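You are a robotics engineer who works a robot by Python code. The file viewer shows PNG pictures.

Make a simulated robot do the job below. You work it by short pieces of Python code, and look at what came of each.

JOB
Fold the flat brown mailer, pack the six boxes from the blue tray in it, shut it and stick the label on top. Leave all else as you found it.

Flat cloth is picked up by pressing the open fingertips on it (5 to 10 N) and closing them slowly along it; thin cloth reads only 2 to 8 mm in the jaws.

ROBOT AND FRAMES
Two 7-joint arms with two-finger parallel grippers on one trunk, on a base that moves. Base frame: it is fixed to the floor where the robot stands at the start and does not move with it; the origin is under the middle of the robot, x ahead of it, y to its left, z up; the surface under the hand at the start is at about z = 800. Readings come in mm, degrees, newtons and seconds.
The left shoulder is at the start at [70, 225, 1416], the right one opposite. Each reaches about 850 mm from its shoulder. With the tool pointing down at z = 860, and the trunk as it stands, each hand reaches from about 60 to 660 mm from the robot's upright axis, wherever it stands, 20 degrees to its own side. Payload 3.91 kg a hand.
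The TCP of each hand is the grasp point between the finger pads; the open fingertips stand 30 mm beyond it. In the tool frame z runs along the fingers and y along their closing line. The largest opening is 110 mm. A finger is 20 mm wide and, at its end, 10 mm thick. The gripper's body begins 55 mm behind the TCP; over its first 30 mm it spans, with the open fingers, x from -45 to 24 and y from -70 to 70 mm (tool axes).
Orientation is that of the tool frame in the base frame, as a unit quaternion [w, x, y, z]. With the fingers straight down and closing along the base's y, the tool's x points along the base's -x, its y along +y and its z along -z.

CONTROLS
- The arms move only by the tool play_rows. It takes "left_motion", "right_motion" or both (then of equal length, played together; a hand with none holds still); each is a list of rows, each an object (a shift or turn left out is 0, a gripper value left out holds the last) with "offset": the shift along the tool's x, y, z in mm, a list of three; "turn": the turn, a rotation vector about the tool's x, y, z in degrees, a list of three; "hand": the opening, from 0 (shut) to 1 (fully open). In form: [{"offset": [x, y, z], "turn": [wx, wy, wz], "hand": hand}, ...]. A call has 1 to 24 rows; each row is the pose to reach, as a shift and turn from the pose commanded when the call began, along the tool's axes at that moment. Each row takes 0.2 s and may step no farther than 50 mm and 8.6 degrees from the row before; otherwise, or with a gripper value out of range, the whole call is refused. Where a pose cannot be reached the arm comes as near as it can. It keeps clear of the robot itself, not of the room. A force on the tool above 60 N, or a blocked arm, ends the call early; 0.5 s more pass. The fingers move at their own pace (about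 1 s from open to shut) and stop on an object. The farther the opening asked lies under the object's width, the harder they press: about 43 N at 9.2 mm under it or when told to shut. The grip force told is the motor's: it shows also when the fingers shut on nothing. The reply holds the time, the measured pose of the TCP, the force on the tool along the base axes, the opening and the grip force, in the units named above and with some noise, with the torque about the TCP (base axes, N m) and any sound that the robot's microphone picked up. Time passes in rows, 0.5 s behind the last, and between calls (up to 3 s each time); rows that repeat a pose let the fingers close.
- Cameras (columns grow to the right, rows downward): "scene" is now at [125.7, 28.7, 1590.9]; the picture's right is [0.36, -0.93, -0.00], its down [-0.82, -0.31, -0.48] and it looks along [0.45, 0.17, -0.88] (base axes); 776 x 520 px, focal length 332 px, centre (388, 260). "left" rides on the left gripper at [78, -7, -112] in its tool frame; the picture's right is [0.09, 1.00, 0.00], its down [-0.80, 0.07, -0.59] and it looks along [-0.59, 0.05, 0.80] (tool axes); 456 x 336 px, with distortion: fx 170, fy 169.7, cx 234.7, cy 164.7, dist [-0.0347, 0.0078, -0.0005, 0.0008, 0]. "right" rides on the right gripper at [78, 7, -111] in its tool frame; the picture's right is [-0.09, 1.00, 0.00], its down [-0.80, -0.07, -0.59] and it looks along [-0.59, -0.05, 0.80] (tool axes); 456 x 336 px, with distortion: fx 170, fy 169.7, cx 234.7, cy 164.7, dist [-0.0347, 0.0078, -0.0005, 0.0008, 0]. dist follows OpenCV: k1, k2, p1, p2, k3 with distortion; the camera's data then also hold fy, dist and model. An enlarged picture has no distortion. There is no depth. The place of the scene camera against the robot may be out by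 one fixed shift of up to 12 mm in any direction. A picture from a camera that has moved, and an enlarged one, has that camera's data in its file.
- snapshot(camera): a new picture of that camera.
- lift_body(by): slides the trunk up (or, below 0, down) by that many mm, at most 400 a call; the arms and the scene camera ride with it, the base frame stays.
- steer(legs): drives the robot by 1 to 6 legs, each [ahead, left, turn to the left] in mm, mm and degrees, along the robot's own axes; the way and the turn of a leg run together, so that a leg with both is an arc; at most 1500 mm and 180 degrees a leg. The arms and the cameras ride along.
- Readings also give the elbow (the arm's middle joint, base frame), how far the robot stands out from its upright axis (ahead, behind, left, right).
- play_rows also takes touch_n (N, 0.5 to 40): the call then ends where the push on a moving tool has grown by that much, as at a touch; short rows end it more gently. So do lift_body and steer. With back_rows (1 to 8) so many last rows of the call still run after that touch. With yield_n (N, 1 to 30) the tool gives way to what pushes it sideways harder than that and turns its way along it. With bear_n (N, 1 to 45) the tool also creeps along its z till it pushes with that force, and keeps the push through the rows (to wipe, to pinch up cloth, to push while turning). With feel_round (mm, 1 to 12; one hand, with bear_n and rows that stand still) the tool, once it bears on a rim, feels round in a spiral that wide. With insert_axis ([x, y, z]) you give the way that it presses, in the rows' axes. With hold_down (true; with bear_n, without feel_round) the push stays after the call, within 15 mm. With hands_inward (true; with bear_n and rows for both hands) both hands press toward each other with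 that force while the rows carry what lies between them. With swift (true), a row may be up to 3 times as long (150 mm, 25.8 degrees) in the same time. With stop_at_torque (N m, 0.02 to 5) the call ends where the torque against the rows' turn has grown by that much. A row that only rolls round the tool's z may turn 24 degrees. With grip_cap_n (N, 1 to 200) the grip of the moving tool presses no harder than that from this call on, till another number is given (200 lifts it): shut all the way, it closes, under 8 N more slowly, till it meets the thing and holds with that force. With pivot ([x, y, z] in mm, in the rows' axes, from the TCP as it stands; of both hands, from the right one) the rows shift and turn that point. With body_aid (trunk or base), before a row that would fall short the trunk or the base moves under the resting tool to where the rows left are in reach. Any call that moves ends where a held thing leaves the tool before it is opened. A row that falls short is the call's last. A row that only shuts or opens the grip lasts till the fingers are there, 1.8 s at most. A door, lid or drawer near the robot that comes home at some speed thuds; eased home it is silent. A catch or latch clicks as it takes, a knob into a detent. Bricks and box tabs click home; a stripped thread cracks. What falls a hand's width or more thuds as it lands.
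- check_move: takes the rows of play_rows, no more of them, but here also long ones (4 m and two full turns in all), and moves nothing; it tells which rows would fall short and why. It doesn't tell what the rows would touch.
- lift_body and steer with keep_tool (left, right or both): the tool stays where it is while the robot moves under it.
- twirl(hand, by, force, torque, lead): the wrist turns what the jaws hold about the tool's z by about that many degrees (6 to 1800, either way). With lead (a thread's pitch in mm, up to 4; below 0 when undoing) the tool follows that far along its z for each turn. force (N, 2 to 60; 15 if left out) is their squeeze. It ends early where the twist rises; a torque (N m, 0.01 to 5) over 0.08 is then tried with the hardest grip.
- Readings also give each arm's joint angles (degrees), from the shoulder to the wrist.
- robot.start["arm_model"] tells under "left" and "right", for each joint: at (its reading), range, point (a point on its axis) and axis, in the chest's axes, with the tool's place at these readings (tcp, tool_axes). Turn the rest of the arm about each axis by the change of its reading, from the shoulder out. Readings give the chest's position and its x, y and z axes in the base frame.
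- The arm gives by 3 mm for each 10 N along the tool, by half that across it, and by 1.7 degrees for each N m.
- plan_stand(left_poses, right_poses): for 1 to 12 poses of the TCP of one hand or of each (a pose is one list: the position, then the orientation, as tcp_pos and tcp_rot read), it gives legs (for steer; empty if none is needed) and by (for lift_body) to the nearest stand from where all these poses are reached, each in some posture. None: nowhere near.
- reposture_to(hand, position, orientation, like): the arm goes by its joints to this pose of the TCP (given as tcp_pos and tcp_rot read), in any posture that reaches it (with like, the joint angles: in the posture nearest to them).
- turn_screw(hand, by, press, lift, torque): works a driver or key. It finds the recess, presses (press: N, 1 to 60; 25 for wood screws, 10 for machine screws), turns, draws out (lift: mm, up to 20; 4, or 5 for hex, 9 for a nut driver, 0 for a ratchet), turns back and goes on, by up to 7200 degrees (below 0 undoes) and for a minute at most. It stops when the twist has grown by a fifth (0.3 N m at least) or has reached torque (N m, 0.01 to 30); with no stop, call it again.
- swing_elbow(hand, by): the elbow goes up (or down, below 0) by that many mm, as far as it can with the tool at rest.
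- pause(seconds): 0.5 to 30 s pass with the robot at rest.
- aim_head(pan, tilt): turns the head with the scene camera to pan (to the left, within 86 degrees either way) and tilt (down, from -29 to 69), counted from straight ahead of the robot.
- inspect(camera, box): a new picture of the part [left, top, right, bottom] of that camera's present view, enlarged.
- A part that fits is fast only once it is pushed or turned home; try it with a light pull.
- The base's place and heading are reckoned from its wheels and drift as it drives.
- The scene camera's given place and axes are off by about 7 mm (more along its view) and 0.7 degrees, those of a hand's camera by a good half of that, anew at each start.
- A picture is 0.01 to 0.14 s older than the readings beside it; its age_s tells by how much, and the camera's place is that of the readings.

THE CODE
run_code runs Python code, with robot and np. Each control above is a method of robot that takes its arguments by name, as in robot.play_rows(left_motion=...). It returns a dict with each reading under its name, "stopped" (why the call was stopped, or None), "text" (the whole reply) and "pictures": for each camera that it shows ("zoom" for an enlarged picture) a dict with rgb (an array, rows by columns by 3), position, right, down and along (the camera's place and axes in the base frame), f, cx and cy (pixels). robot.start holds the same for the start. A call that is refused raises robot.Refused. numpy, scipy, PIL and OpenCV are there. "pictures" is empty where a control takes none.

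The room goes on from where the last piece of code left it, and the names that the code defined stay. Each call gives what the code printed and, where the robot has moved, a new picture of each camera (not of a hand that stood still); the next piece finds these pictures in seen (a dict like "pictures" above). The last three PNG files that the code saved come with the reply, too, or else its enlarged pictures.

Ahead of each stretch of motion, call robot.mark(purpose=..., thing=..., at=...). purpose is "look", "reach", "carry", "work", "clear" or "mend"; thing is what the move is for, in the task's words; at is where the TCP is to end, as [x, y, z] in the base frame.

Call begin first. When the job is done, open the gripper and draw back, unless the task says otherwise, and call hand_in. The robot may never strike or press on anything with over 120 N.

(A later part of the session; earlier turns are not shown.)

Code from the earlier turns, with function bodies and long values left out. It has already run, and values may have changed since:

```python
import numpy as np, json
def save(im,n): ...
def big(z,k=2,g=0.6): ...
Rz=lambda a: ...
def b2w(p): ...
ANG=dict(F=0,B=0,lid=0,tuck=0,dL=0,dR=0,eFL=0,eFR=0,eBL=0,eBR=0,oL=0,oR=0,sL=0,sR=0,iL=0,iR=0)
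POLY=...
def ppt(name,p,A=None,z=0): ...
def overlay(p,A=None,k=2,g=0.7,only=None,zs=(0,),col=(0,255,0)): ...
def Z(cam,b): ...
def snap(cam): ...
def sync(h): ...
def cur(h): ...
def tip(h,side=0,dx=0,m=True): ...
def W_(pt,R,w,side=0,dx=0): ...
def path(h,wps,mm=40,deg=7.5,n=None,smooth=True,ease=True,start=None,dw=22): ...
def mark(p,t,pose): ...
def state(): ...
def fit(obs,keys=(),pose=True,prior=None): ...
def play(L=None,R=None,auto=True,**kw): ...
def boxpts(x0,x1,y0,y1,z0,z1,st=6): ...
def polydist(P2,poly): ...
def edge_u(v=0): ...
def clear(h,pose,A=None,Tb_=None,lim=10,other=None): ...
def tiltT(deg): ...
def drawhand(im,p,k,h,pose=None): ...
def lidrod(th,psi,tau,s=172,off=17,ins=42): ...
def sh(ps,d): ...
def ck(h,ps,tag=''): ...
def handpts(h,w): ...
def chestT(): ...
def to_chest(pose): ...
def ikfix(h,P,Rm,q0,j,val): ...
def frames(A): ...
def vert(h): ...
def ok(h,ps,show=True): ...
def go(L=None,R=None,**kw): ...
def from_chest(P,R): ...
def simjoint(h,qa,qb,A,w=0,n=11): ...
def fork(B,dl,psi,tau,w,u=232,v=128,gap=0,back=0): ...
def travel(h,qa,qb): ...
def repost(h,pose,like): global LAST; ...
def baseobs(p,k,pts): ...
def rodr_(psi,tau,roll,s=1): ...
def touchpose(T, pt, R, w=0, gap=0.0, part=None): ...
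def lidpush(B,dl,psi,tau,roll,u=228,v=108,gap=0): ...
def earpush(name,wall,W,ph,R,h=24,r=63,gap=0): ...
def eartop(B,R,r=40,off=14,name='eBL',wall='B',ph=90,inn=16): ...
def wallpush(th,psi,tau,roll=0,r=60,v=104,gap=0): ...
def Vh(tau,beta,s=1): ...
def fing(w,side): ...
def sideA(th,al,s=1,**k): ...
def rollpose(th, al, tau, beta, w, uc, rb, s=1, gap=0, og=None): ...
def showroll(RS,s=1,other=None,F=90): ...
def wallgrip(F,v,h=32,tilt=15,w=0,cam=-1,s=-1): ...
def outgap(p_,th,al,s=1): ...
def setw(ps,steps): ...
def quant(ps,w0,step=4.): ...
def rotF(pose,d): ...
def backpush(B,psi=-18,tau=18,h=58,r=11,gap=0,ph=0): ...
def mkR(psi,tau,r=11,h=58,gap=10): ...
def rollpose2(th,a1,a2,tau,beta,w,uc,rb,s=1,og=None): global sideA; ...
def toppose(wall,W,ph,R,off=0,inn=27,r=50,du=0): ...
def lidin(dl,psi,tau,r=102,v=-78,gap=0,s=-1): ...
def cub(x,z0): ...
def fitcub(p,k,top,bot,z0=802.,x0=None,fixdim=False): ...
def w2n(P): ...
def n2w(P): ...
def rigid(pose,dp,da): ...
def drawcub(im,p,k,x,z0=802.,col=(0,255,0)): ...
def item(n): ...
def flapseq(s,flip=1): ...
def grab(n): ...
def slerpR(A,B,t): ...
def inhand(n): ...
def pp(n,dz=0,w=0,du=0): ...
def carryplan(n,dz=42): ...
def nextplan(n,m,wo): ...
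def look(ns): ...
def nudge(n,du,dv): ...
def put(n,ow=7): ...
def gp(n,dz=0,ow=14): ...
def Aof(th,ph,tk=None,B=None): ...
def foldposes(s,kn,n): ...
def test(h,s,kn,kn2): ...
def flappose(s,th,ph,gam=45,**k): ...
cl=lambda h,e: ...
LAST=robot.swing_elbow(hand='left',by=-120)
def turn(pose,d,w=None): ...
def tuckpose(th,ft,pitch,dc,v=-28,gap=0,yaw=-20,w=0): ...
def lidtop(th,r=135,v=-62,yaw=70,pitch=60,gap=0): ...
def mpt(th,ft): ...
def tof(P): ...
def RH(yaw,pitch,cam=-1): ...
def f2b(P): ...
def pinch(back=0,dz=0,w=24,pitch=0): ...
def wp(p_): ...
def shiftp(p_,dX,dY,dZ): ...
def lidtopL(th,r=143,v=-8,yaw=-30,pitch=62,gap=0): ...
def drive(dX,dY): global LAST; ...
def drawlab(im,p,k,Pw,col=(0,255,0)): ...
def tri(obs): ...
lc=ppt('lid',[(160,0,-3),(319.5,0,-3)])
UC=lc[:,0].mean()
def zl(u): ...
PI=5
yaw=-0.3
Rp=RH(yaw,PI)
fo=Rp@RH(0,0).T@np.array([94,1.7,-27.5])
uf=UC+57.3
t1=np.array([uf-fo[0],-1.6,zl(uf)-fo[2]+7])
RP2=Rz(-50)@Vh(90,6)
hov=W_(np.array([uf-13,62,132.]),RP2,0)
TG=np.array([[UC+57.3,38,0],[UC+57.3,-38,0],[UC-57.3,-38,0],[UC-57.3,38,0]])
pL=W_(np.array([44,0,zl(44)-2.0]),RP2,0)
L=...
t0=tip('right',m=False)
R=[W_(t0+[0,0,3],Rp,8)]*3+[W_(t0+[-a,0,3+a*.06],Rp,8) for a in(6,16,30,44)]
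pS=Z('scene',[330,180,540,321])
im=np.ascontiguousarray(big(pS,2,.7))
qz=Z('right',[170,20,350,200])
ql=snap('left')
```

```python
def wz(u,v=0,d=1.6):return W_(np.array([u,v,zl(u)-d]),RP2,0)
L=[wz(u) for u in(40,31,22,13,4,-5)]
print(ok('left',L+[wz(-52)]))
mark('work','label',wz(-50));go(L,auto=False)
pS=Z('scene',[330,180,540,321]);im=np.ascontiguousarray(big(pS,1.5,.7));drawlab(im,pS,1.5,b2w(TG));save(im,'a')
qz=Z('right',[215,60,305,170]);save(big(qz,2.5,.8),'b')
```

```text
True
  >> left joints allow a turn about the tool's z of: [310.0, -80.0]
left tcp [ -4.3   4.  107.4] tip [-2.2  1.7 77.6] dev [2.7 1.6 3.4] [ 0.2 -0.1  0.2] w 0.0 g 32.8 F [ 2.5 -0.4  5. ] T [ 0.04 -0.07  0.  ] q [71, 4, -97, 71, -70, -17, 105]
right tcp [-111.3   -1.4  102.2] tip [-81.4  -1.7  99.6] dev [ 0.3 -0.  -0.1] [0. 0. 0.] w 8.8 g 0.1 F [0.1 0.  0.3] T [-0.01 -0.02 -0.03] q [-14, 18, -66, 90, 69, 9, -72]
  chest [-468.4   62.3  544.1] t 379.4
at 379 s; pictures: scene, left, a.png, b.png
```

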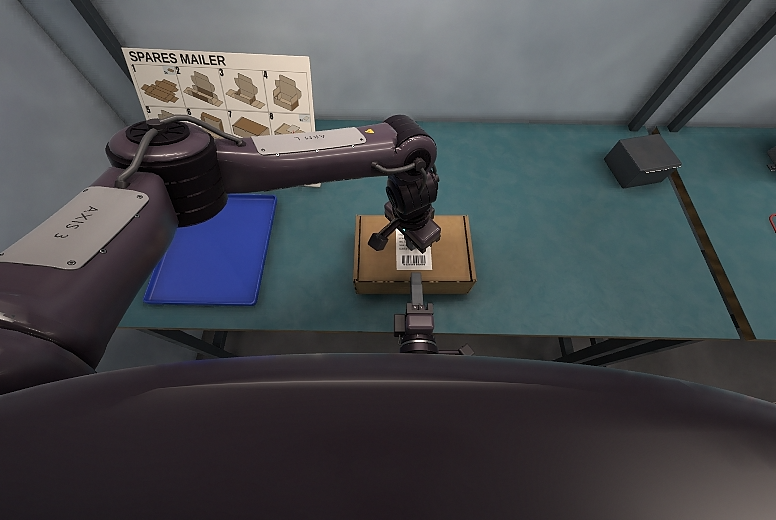

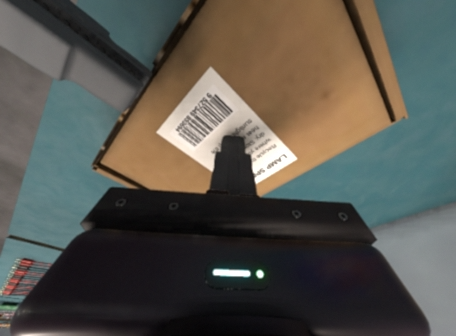

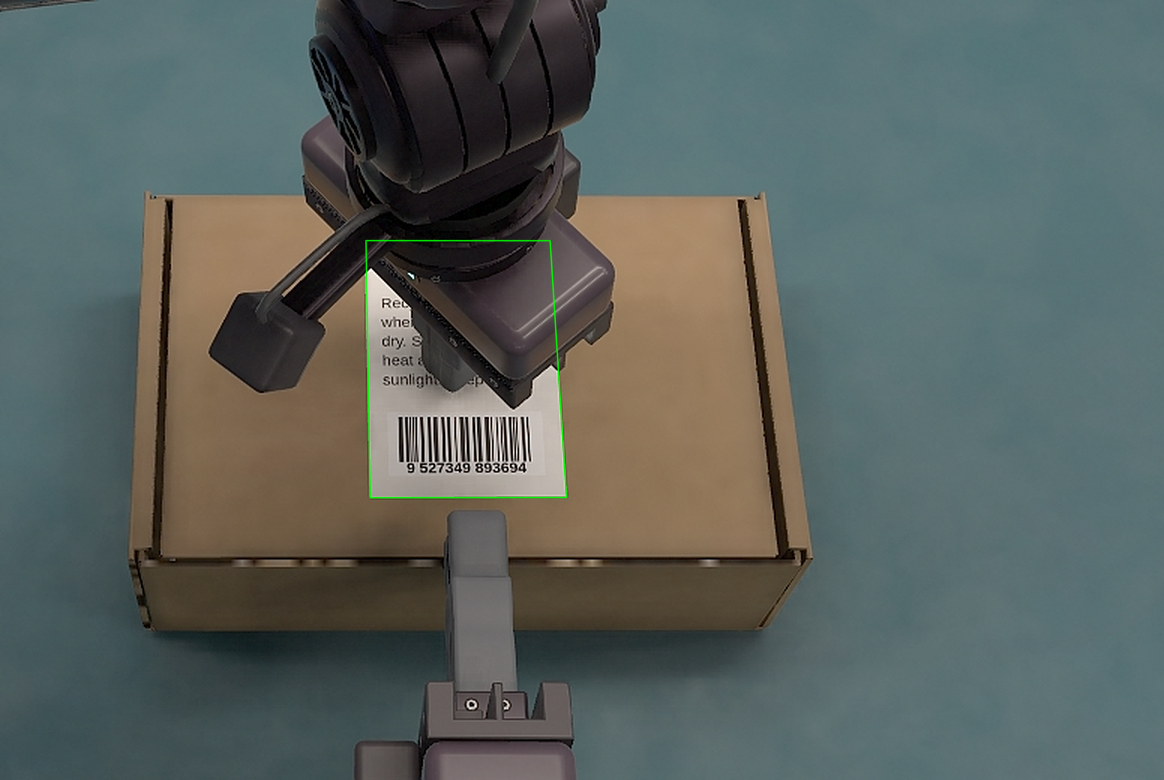

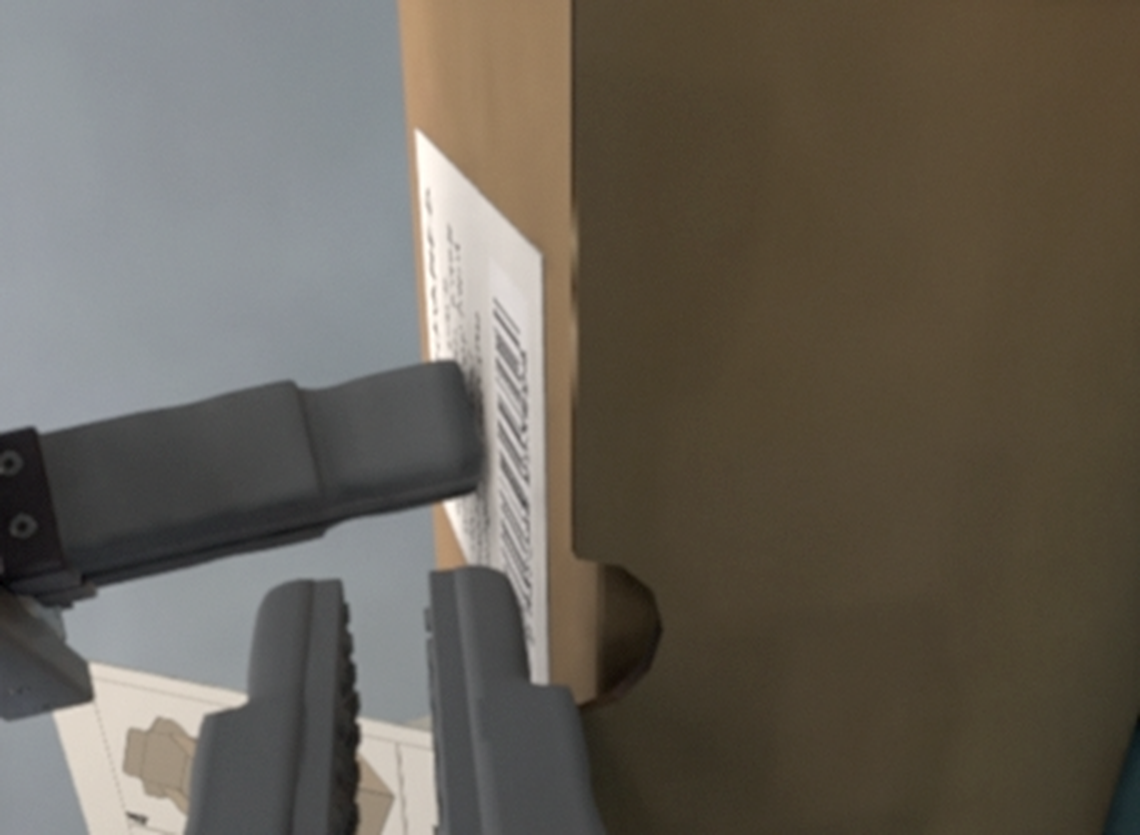

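```python
pts=[(-5,0),(-40,-2),(-46,-10),(-44,-28),(-30,-32),(45,-32),(57,-26),(58,4),(48,16),(-44,16)]
L=path('left',[wz(u,v,2.8) for u,v in pts[1:]],mm=17,start=wz(*pts[0],2.2))
cR=cur('right');t0=tip('right',m=False)
R=path('right',[W_(t0+[-16,-45,22],RH(0,10),70),W_(np.array([-100,-230,185.]),RH(5,35),70)],mm=42);R=[(P,Rm_,8 if i<1 else 70) for i,(P,Rm_,w) in enumerate(R)]
print(len(L),len(R),[clear('right',r,lim=8,other=l) for l,r in zip(L,R)])
mark('work','label',L[-1]);go(L,R,auto=False);sync('right')
pS=Z('scene',[330,180,540,321]);im=np.ascontiguousarray(big(pS,1.5,.7));drawlab(im,pS,1.5,b2w(TG));save(im,'a')
```

```text
20 9 ['hands:38', 'hands:1', 'hands:1', 'hands:1', 'hands:20', 'hands:56', 'hands:95', 'hands:134', 'hands:157']
  >> left joints allow a turn about the tool's z of: [310.0, -70.0] | right joints allow a turn about the tool's z of: [200.0, -140.0]
left tcp [-43.   20.1 103.2] tip [-41.   17.8  73.4] dev [3.  1.7 1.6] [ 0.2 -0.   0.2] w 0.0 g 33.5 F [ 2.4 -0.7  1.9] T [-0.   -0.1   0.01] q [69, 10, -97, 83, -70, -21, 111]
right tcp [-124.4 -230.   201.6] tip [-100.1 -227.8  184.3] dev [ 0.   2.1 -0.6] [ 0.2  0.3 -0. ] w 69.7 g 0.0 F [ 2.  -0.2  0.5] T [ 0.02  0.   -0.04] q [-24, 94, -51, 138, 48, -30, -32]
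  chest [-467.8   60.2  543.8] t 384.2
at 384 s; pictures: scene, right, left, a.png
```

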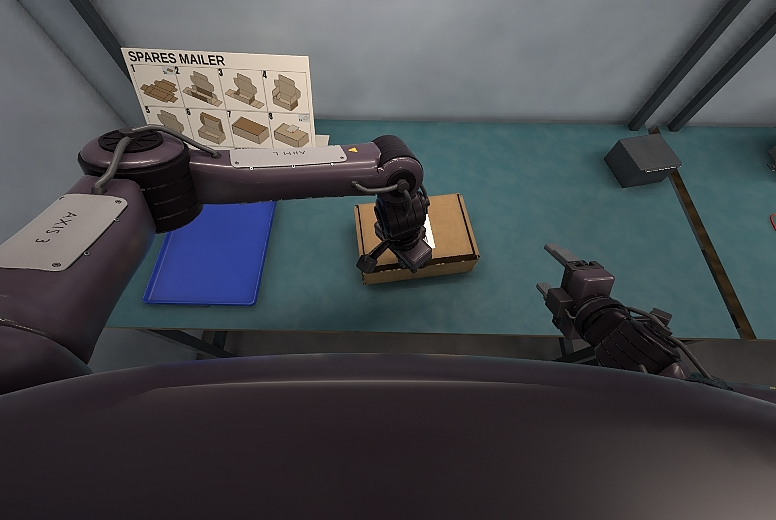

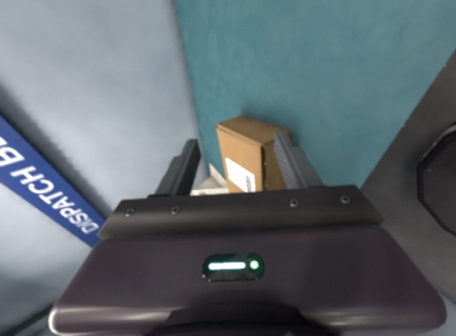

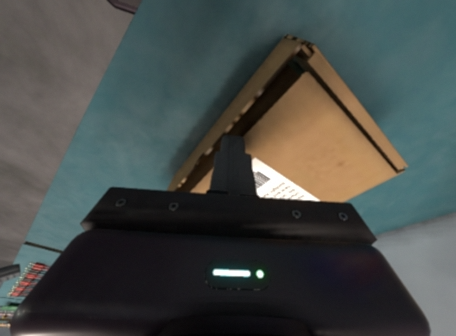

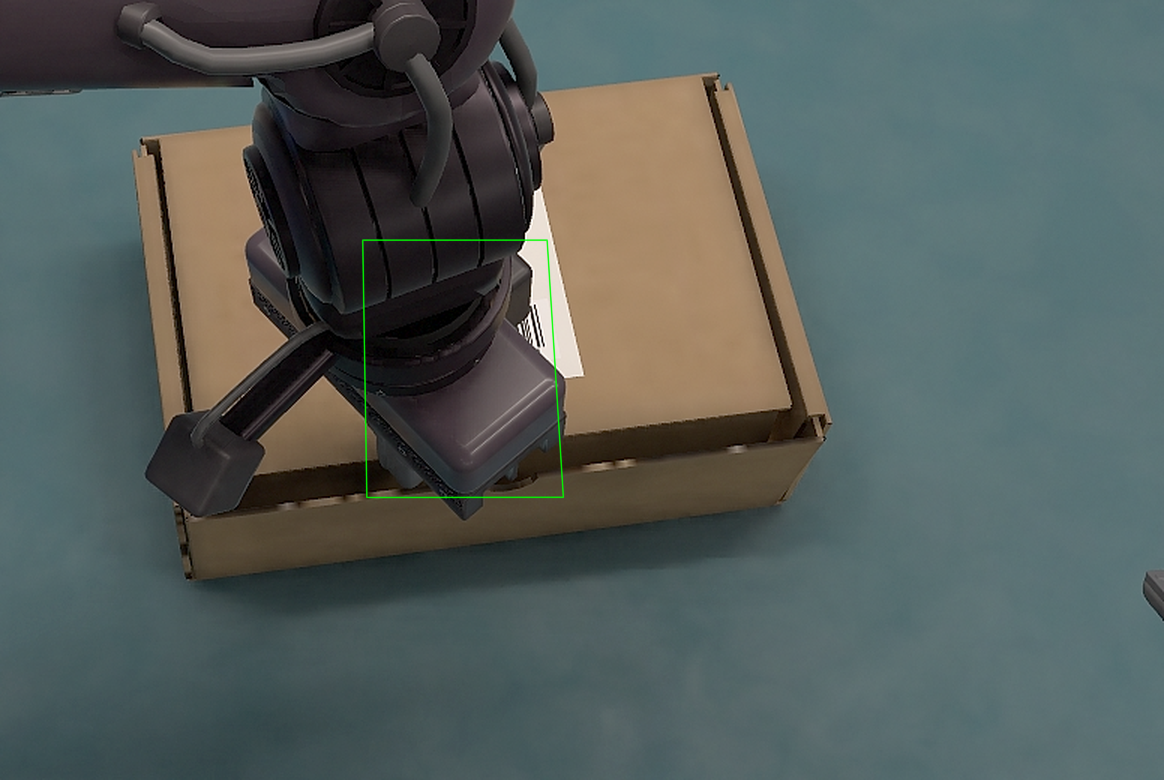

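```python
pS=Z('scene',[330,170,510,291]);save(big(pS,2,.7),'a')
qr=Z('right',[195,100,315,200]);save(big(qr,3,.8),'b');ql=Z('left',[140,10,430,224]);save(big(ql,3,.8),'c');print(LAST['text'][-200:])
```

```text
stands out: [495.0, 265.0, 322.0, 598.0]
chest position: [214.0, 642.3, 1346.2]
chest axes: [[0.9658, -0.2592, -0.0034], [0.2592, 0.9658, 0.0018], [0.0028, -0.0026, 1.0]]
head pan, tilt: [-0.1, 64.0]
at 384 s; pictures: a.png, b.png, c.png
```

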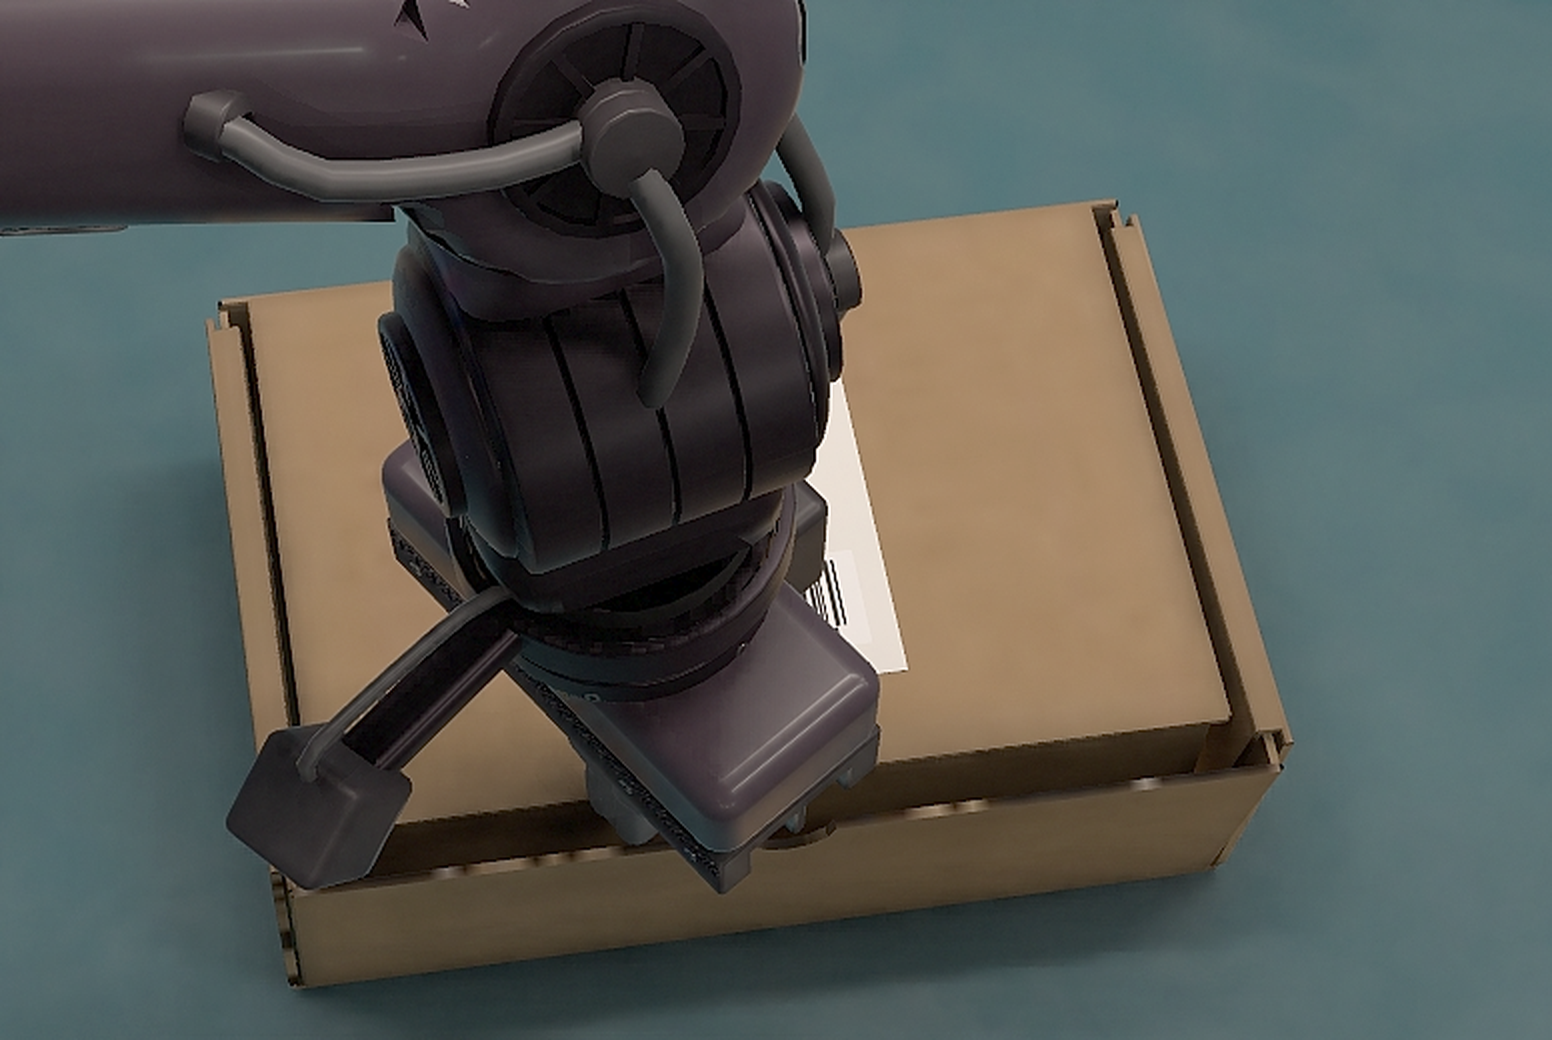

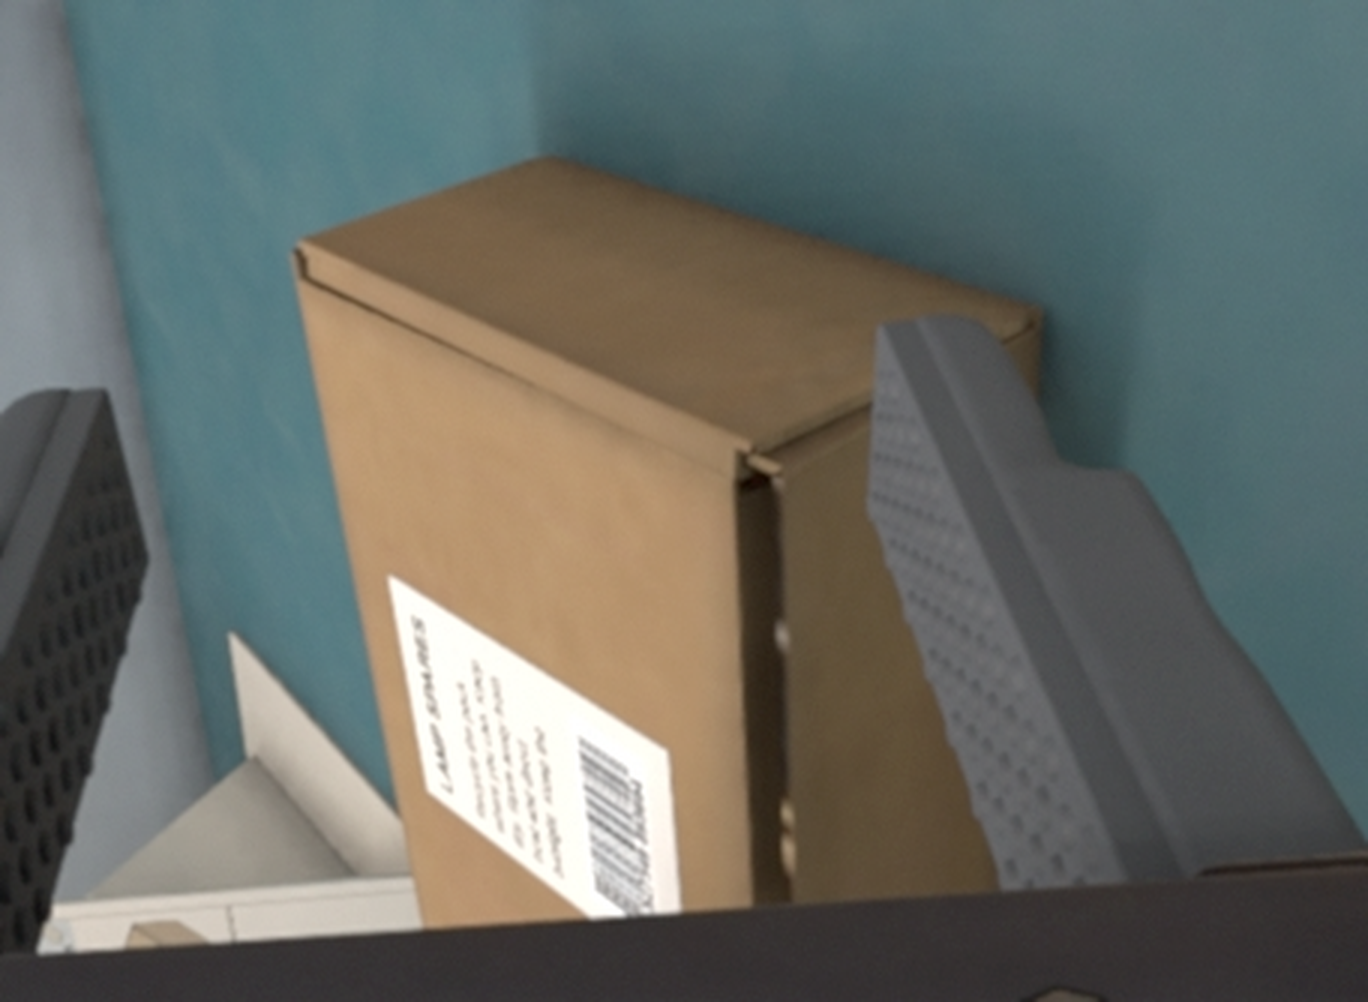

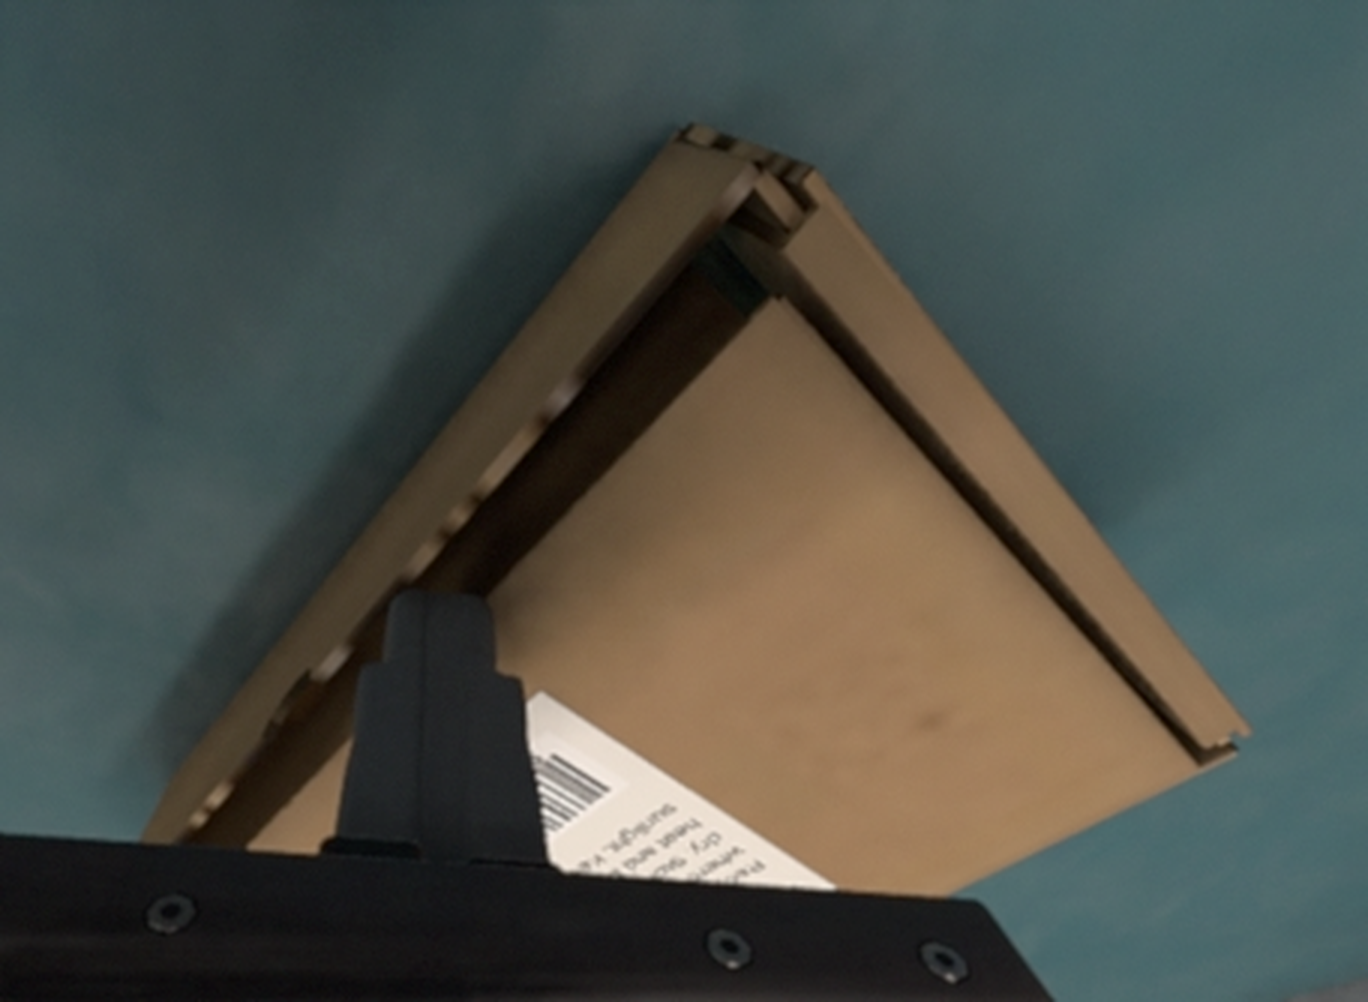

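```python
def closedfit(obs):
    for _ in range(2):
        ANG['lid']=181.8-ANG['B'];fit(obs,keys=('B','F','lid'))
    print('theta',180-ANG['B']-ANG['lid'],'gap',(ppt('lid',(319.5,0,-3))[0,0]-1.5-ppt('F',(-160,0,0))[0,0]).round(1))
obs=baseobs(pS,2,[((221,305),'B',(160,125.7,-1.5)),((1114,204),'B',(160,-125.7,-1.5)),((1229,720),'lid',(319.5,-117.5,-3)),((300,988),'base',(-83,128.5,-3)),((1215,868),'base',(-83,-128.5,-3)),((1282,767),'F',(-160,-125.7,-1.5)),((209,321),'oL',(83,207,-1.5)),((1137,216),'oR',(83,-207,-1.5)),((1290,743),'oR',(-83,-207,-1.5))])+baseobs(ql,3,[((778,297),'lid',(319.5,117.5,-3)),((752,168),'F',(-160,125.7,-1.5)),((1236,751),'B',(160,125.7,-1.5))])
closedfit(obs);state()
cL=cur('left');t0=tip('left',m=False)
L=[W_(t0+[3,0,3],cL[1],0),W_(t0+[4,0,10],cL[1],0),W_(t0+[2,0,22],cL[1],0)]
mark('mend','front wall of the mailer',L[-1]);go(L)
pS=Z('scene',[330,170,510,291]);save(overlay(pS,k=2,only=('lid','B','F','oL','oR')),'a');ql=Z('left',[140,10,430,224]);save(big(ql,3,.8),'c')
```

```text
shift [38.7 -6.4  8. ] {'B': np.float64(85.9), 'F': np.float64(83.8), 'lid': np.float64(97.1)} res [0.5, 0.4, 2.0, -0.4, 0.9, 0.4, 0.0, 1.0, 1.0, 0.5, 1.6, 0.1, 1.3, -0.4, -0.7, -0.9, 0.6, -0.6, 0.2, -0.5, 1.7, -0.9, 3.7, 0.4]
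shift [ 0. -0. -0.] {'B': np.float64(85.9), 'F': np.float64(83.8), 'lid': np.float64(97.1)} res [0.5, 0.4, 2.0, -0.4, 0.9, 0.4, 0.0, 1.0, 1.0, 0.5, 1.6, 0.1, 1.3, -0.4, -0.7, -0.9, 0.6, -0.6, 0.2, -0.5, 1.7, -0.9, 3.7, 0.4]
theta -3.004609136983092 gap 14.6
left tcp [-77.2  37.7 103.2] tip [-75.5  35.1  73.4] dev [3.2 1.2 1.6] [ 0.2 -0.1  0.2] w 0.0 g 33.5 F [ 2.2 -1.1  1.9] T [-0.02 -0.1   0.01] q [69, 10, -97, 83, -70, -21, 111]
right tcp [-192.8 -198.6  201.6] tip [-168.3 -199.8  184.3] dev [0. 0. 0.] [0. 0. 0.] w 69.7 g 0.0 F [ 2.  -0.5  0.5] T [ 0.02  0.   -0.04] q [-24, 94, -51, 138, 48, -30, -32]
  chest [-492.3  136.7  543.8] t 384.2
  >> left joints allow a turn about the tool's z of: [320.0, -60.0]
left tcp [-76.   39.8 126.8] tip [-74.3  37.3  97. ] dev [2.5 3.4 3.2] [ 0.3  0.  -0. ] w 0.0 g 32.8 F [ 0.5 -0.1  0.8] T [-0.01  0.02 -0.03] q [72, 11, -97, 85, -73, -19, 113]
right tcp [-193.1 -198.5  201.5] tip [-168.6 -199.7  184.2] dev [-0.3  0.2 -0.1] [0. 0. 0.] w 69.7 g 0.2 F [ 0.8  0.2 -0.4] T [-0.04 -0.   -0.03] q [-24, 94, -50, 138, 48, -30, -32]
  chest [-493.1  136.1  543.1] t 385.3
at 385 s; pictures: scene, left, a.png, c.png
```

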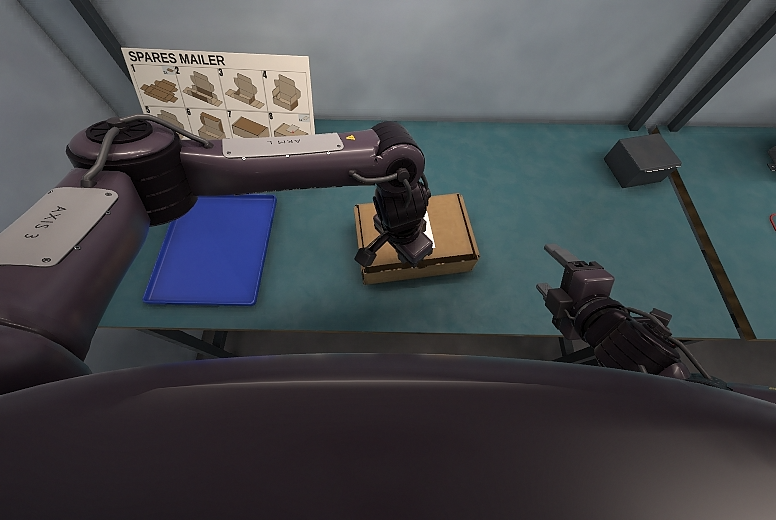

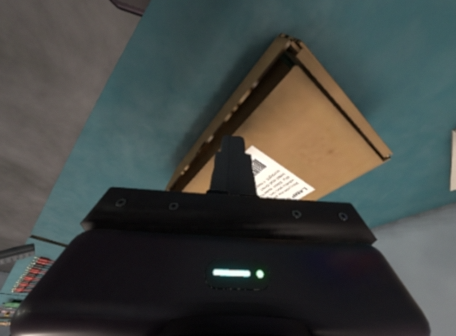

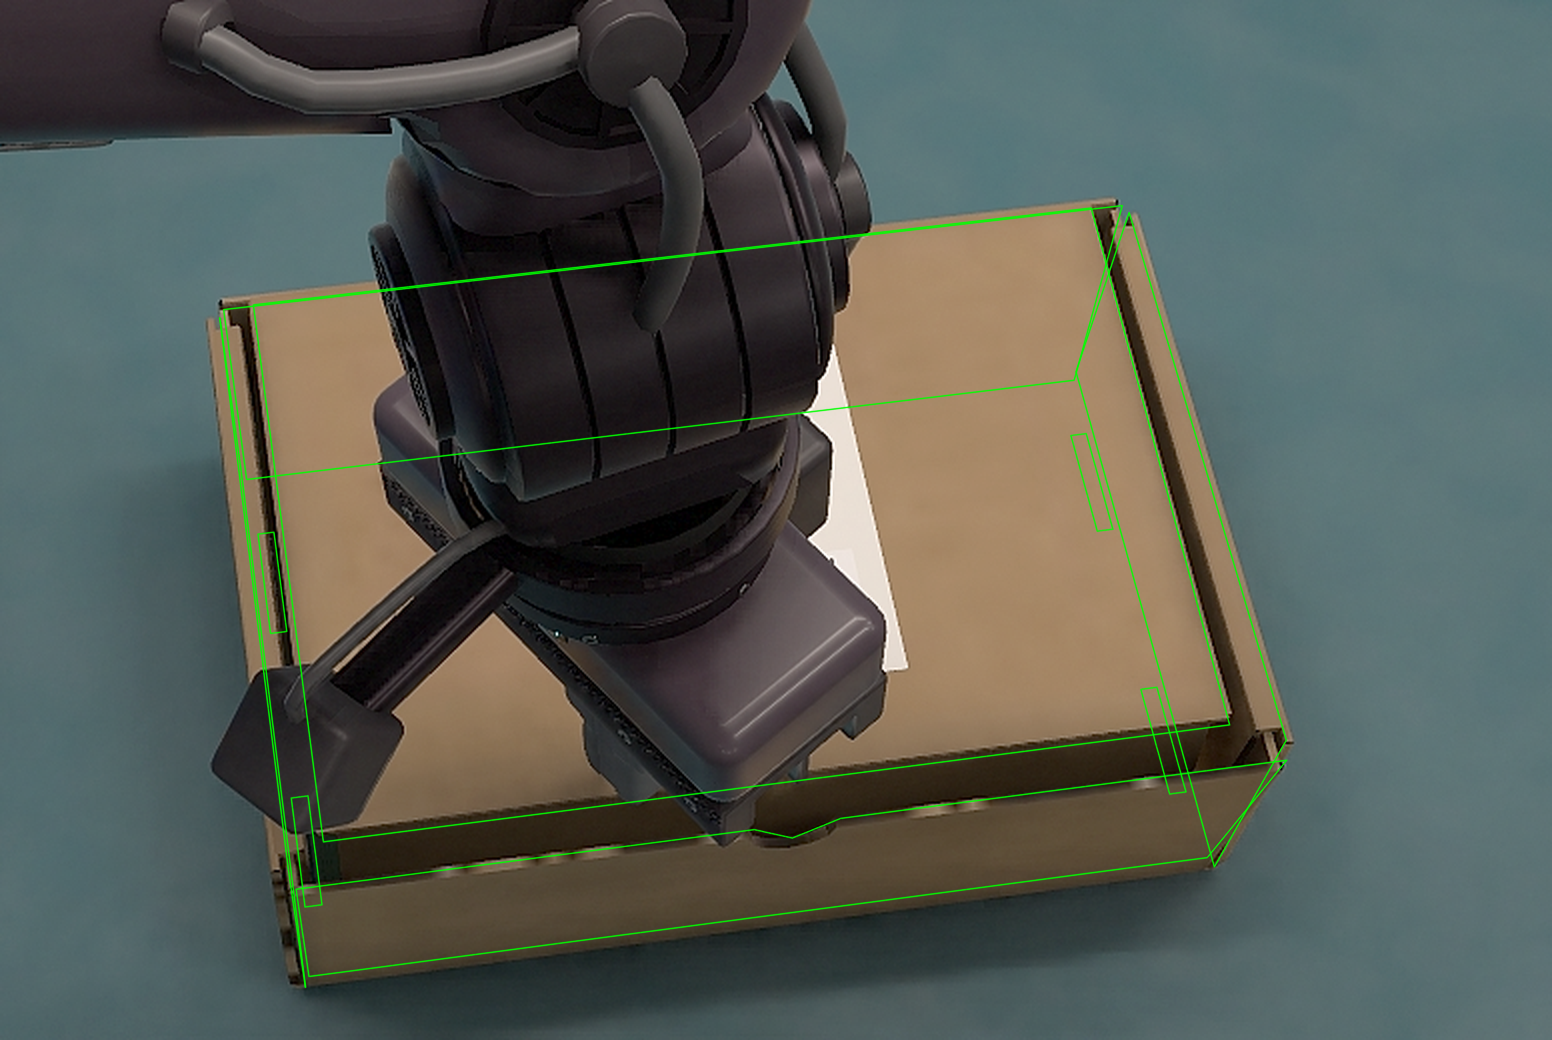

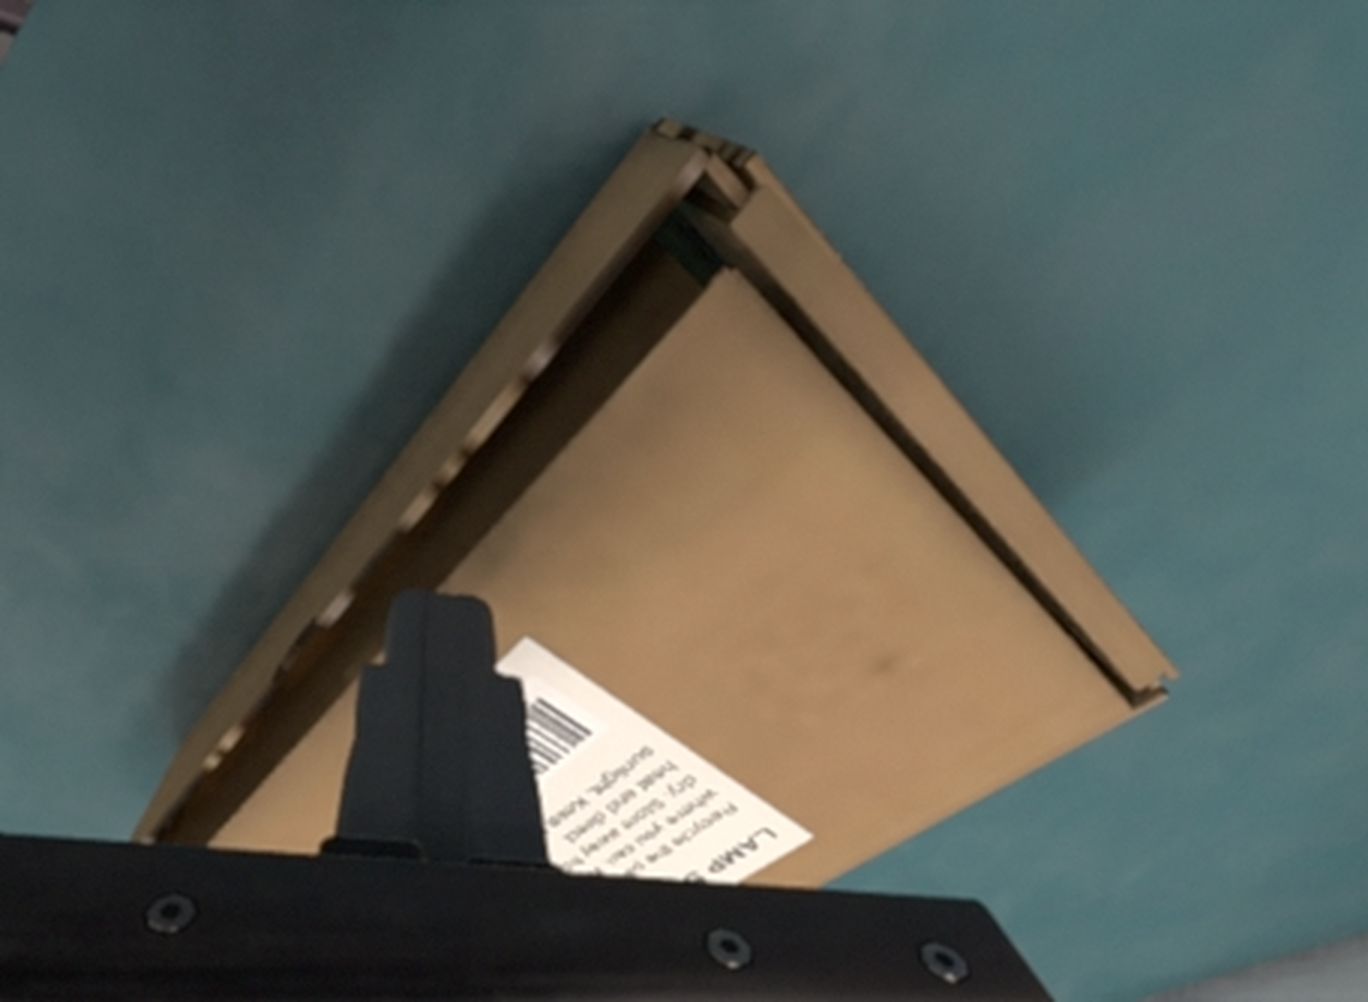

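```python
import inspect as _i
z=Z('scene',[330,170,510,291]);save(big(z,2),'a')
save(overlay(z,ANG,2,only=['F','B','lid','oL','oR']),'b')
pl=snap('left');pr=snap('right')
save(np.hstack([big(pl,2),big(pr,2)]),'c')
state()
print({k:np.array(v).round(1).tolist() for k,v in POLY.items() if k in('F','B','lid','tuck','base')})
print(LAST['text'])
```

```text
left tcp [-76.   39.8 126.8] tip [-74.3  37.3  97. ] dev [0. 0. 0.] [0. 0. 0.] w 0.0 g 32.8 F [ 0.5 -0.1  0.8] T [-0.01  0.02 -0.03] q [72, 11, -97, 85, -73, -19, 113]
right tcp [-193.1 -198.5  201.5] tip [-168.6 -199.7  184.2] dev [0. 0. 0.] [0. 0. 0.] w 69.7 g 0.2 F [ 0.8  0.2 -0.4] T [-0.04 -0.   -0.03] q [-24, 94, -50, 138, 48, -30, -32]
  chest [-493.1  136.1  543.1] t 385.3
{'base': [[-81.5, -128.5], [81.5, -128.5], [81.5, 128.5], [-81.5, 128.5]], 'F': [[-81.5, -125.7], [-160.0, -125.7], [-160.0, -11.0], [-149.0, 0.0], [-160.0, 11.0], [-160.0, 125.7], [-81.5, 125.7]], 'B': [[81.5, -125.7], [160.0, -125.7], [160.0, 125.7], [81.5, 125.7]], 'lid': [[160.0, -117.5], [319.5, -117.5], [319.5, 117.5], [160.0, 117.5]], 'tuck': [[319.5, -112.5], [370.0, -112.5], [385.0, -107.0], [392.0, -92.0], [392.0, 92.0], [385.0, 107.0], [370.0, 112.5], [319.5, 112.5]]}
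clock: 385.3
left_tcp_pos: [617.1, 500.1, 929.2]
left_tcp_rot: [0.043, 0.532, 0.845, -0.026]
left_contact_force: [0.5, -0.2, 0.8]
left_torque: [-0.01, 0.02, -0.03]
left_gripper_width: 0.0
left_grip_force: 32.8
left_joint angles: [72.0, 10.8, -96.8, 85.3, -72.6, -19.3, 112.9]
left_elbow: [619.5, 804.8, 1252.7]
right_tcp_pos: [474.4, 276.2, 1003.9]
right_tcp_rot: [0.299, -0.574, 0.678, -0.349]
right_contact_force: [0.8, 0.1, -0.4]
right_torque: [-0.04, 0.0, -0.03]
right_gripper_width: 69.7
right_grip_force: 0.2
right_joint angles: [-24.3, 94.2, -50.5, 137.9, 47.6, -30.2, -32.4]
right_elbow: [155.4, 115.2, 1346.1]
left joints allow a turn about the tool's z of: [320.0, -60.0]
trunk travel left (down, up): [-841.0, 99.0]
robot x, y, heading: [209.4, 644.6, -14.9]
stands out: [494.0, 265.0, 324.0, 597.0]
chest position: [213.1, 641.8, 1345.5]
chest axes: [[0.9658, -0.2592, -0.003], [0.2592, 0.9658, 0.0016], [0.0025, -0.0023, 1.0]]
head pan, tilt: [-0.1, 64.0]
at 385 s; pictures: a.png, b.png, c.png
```

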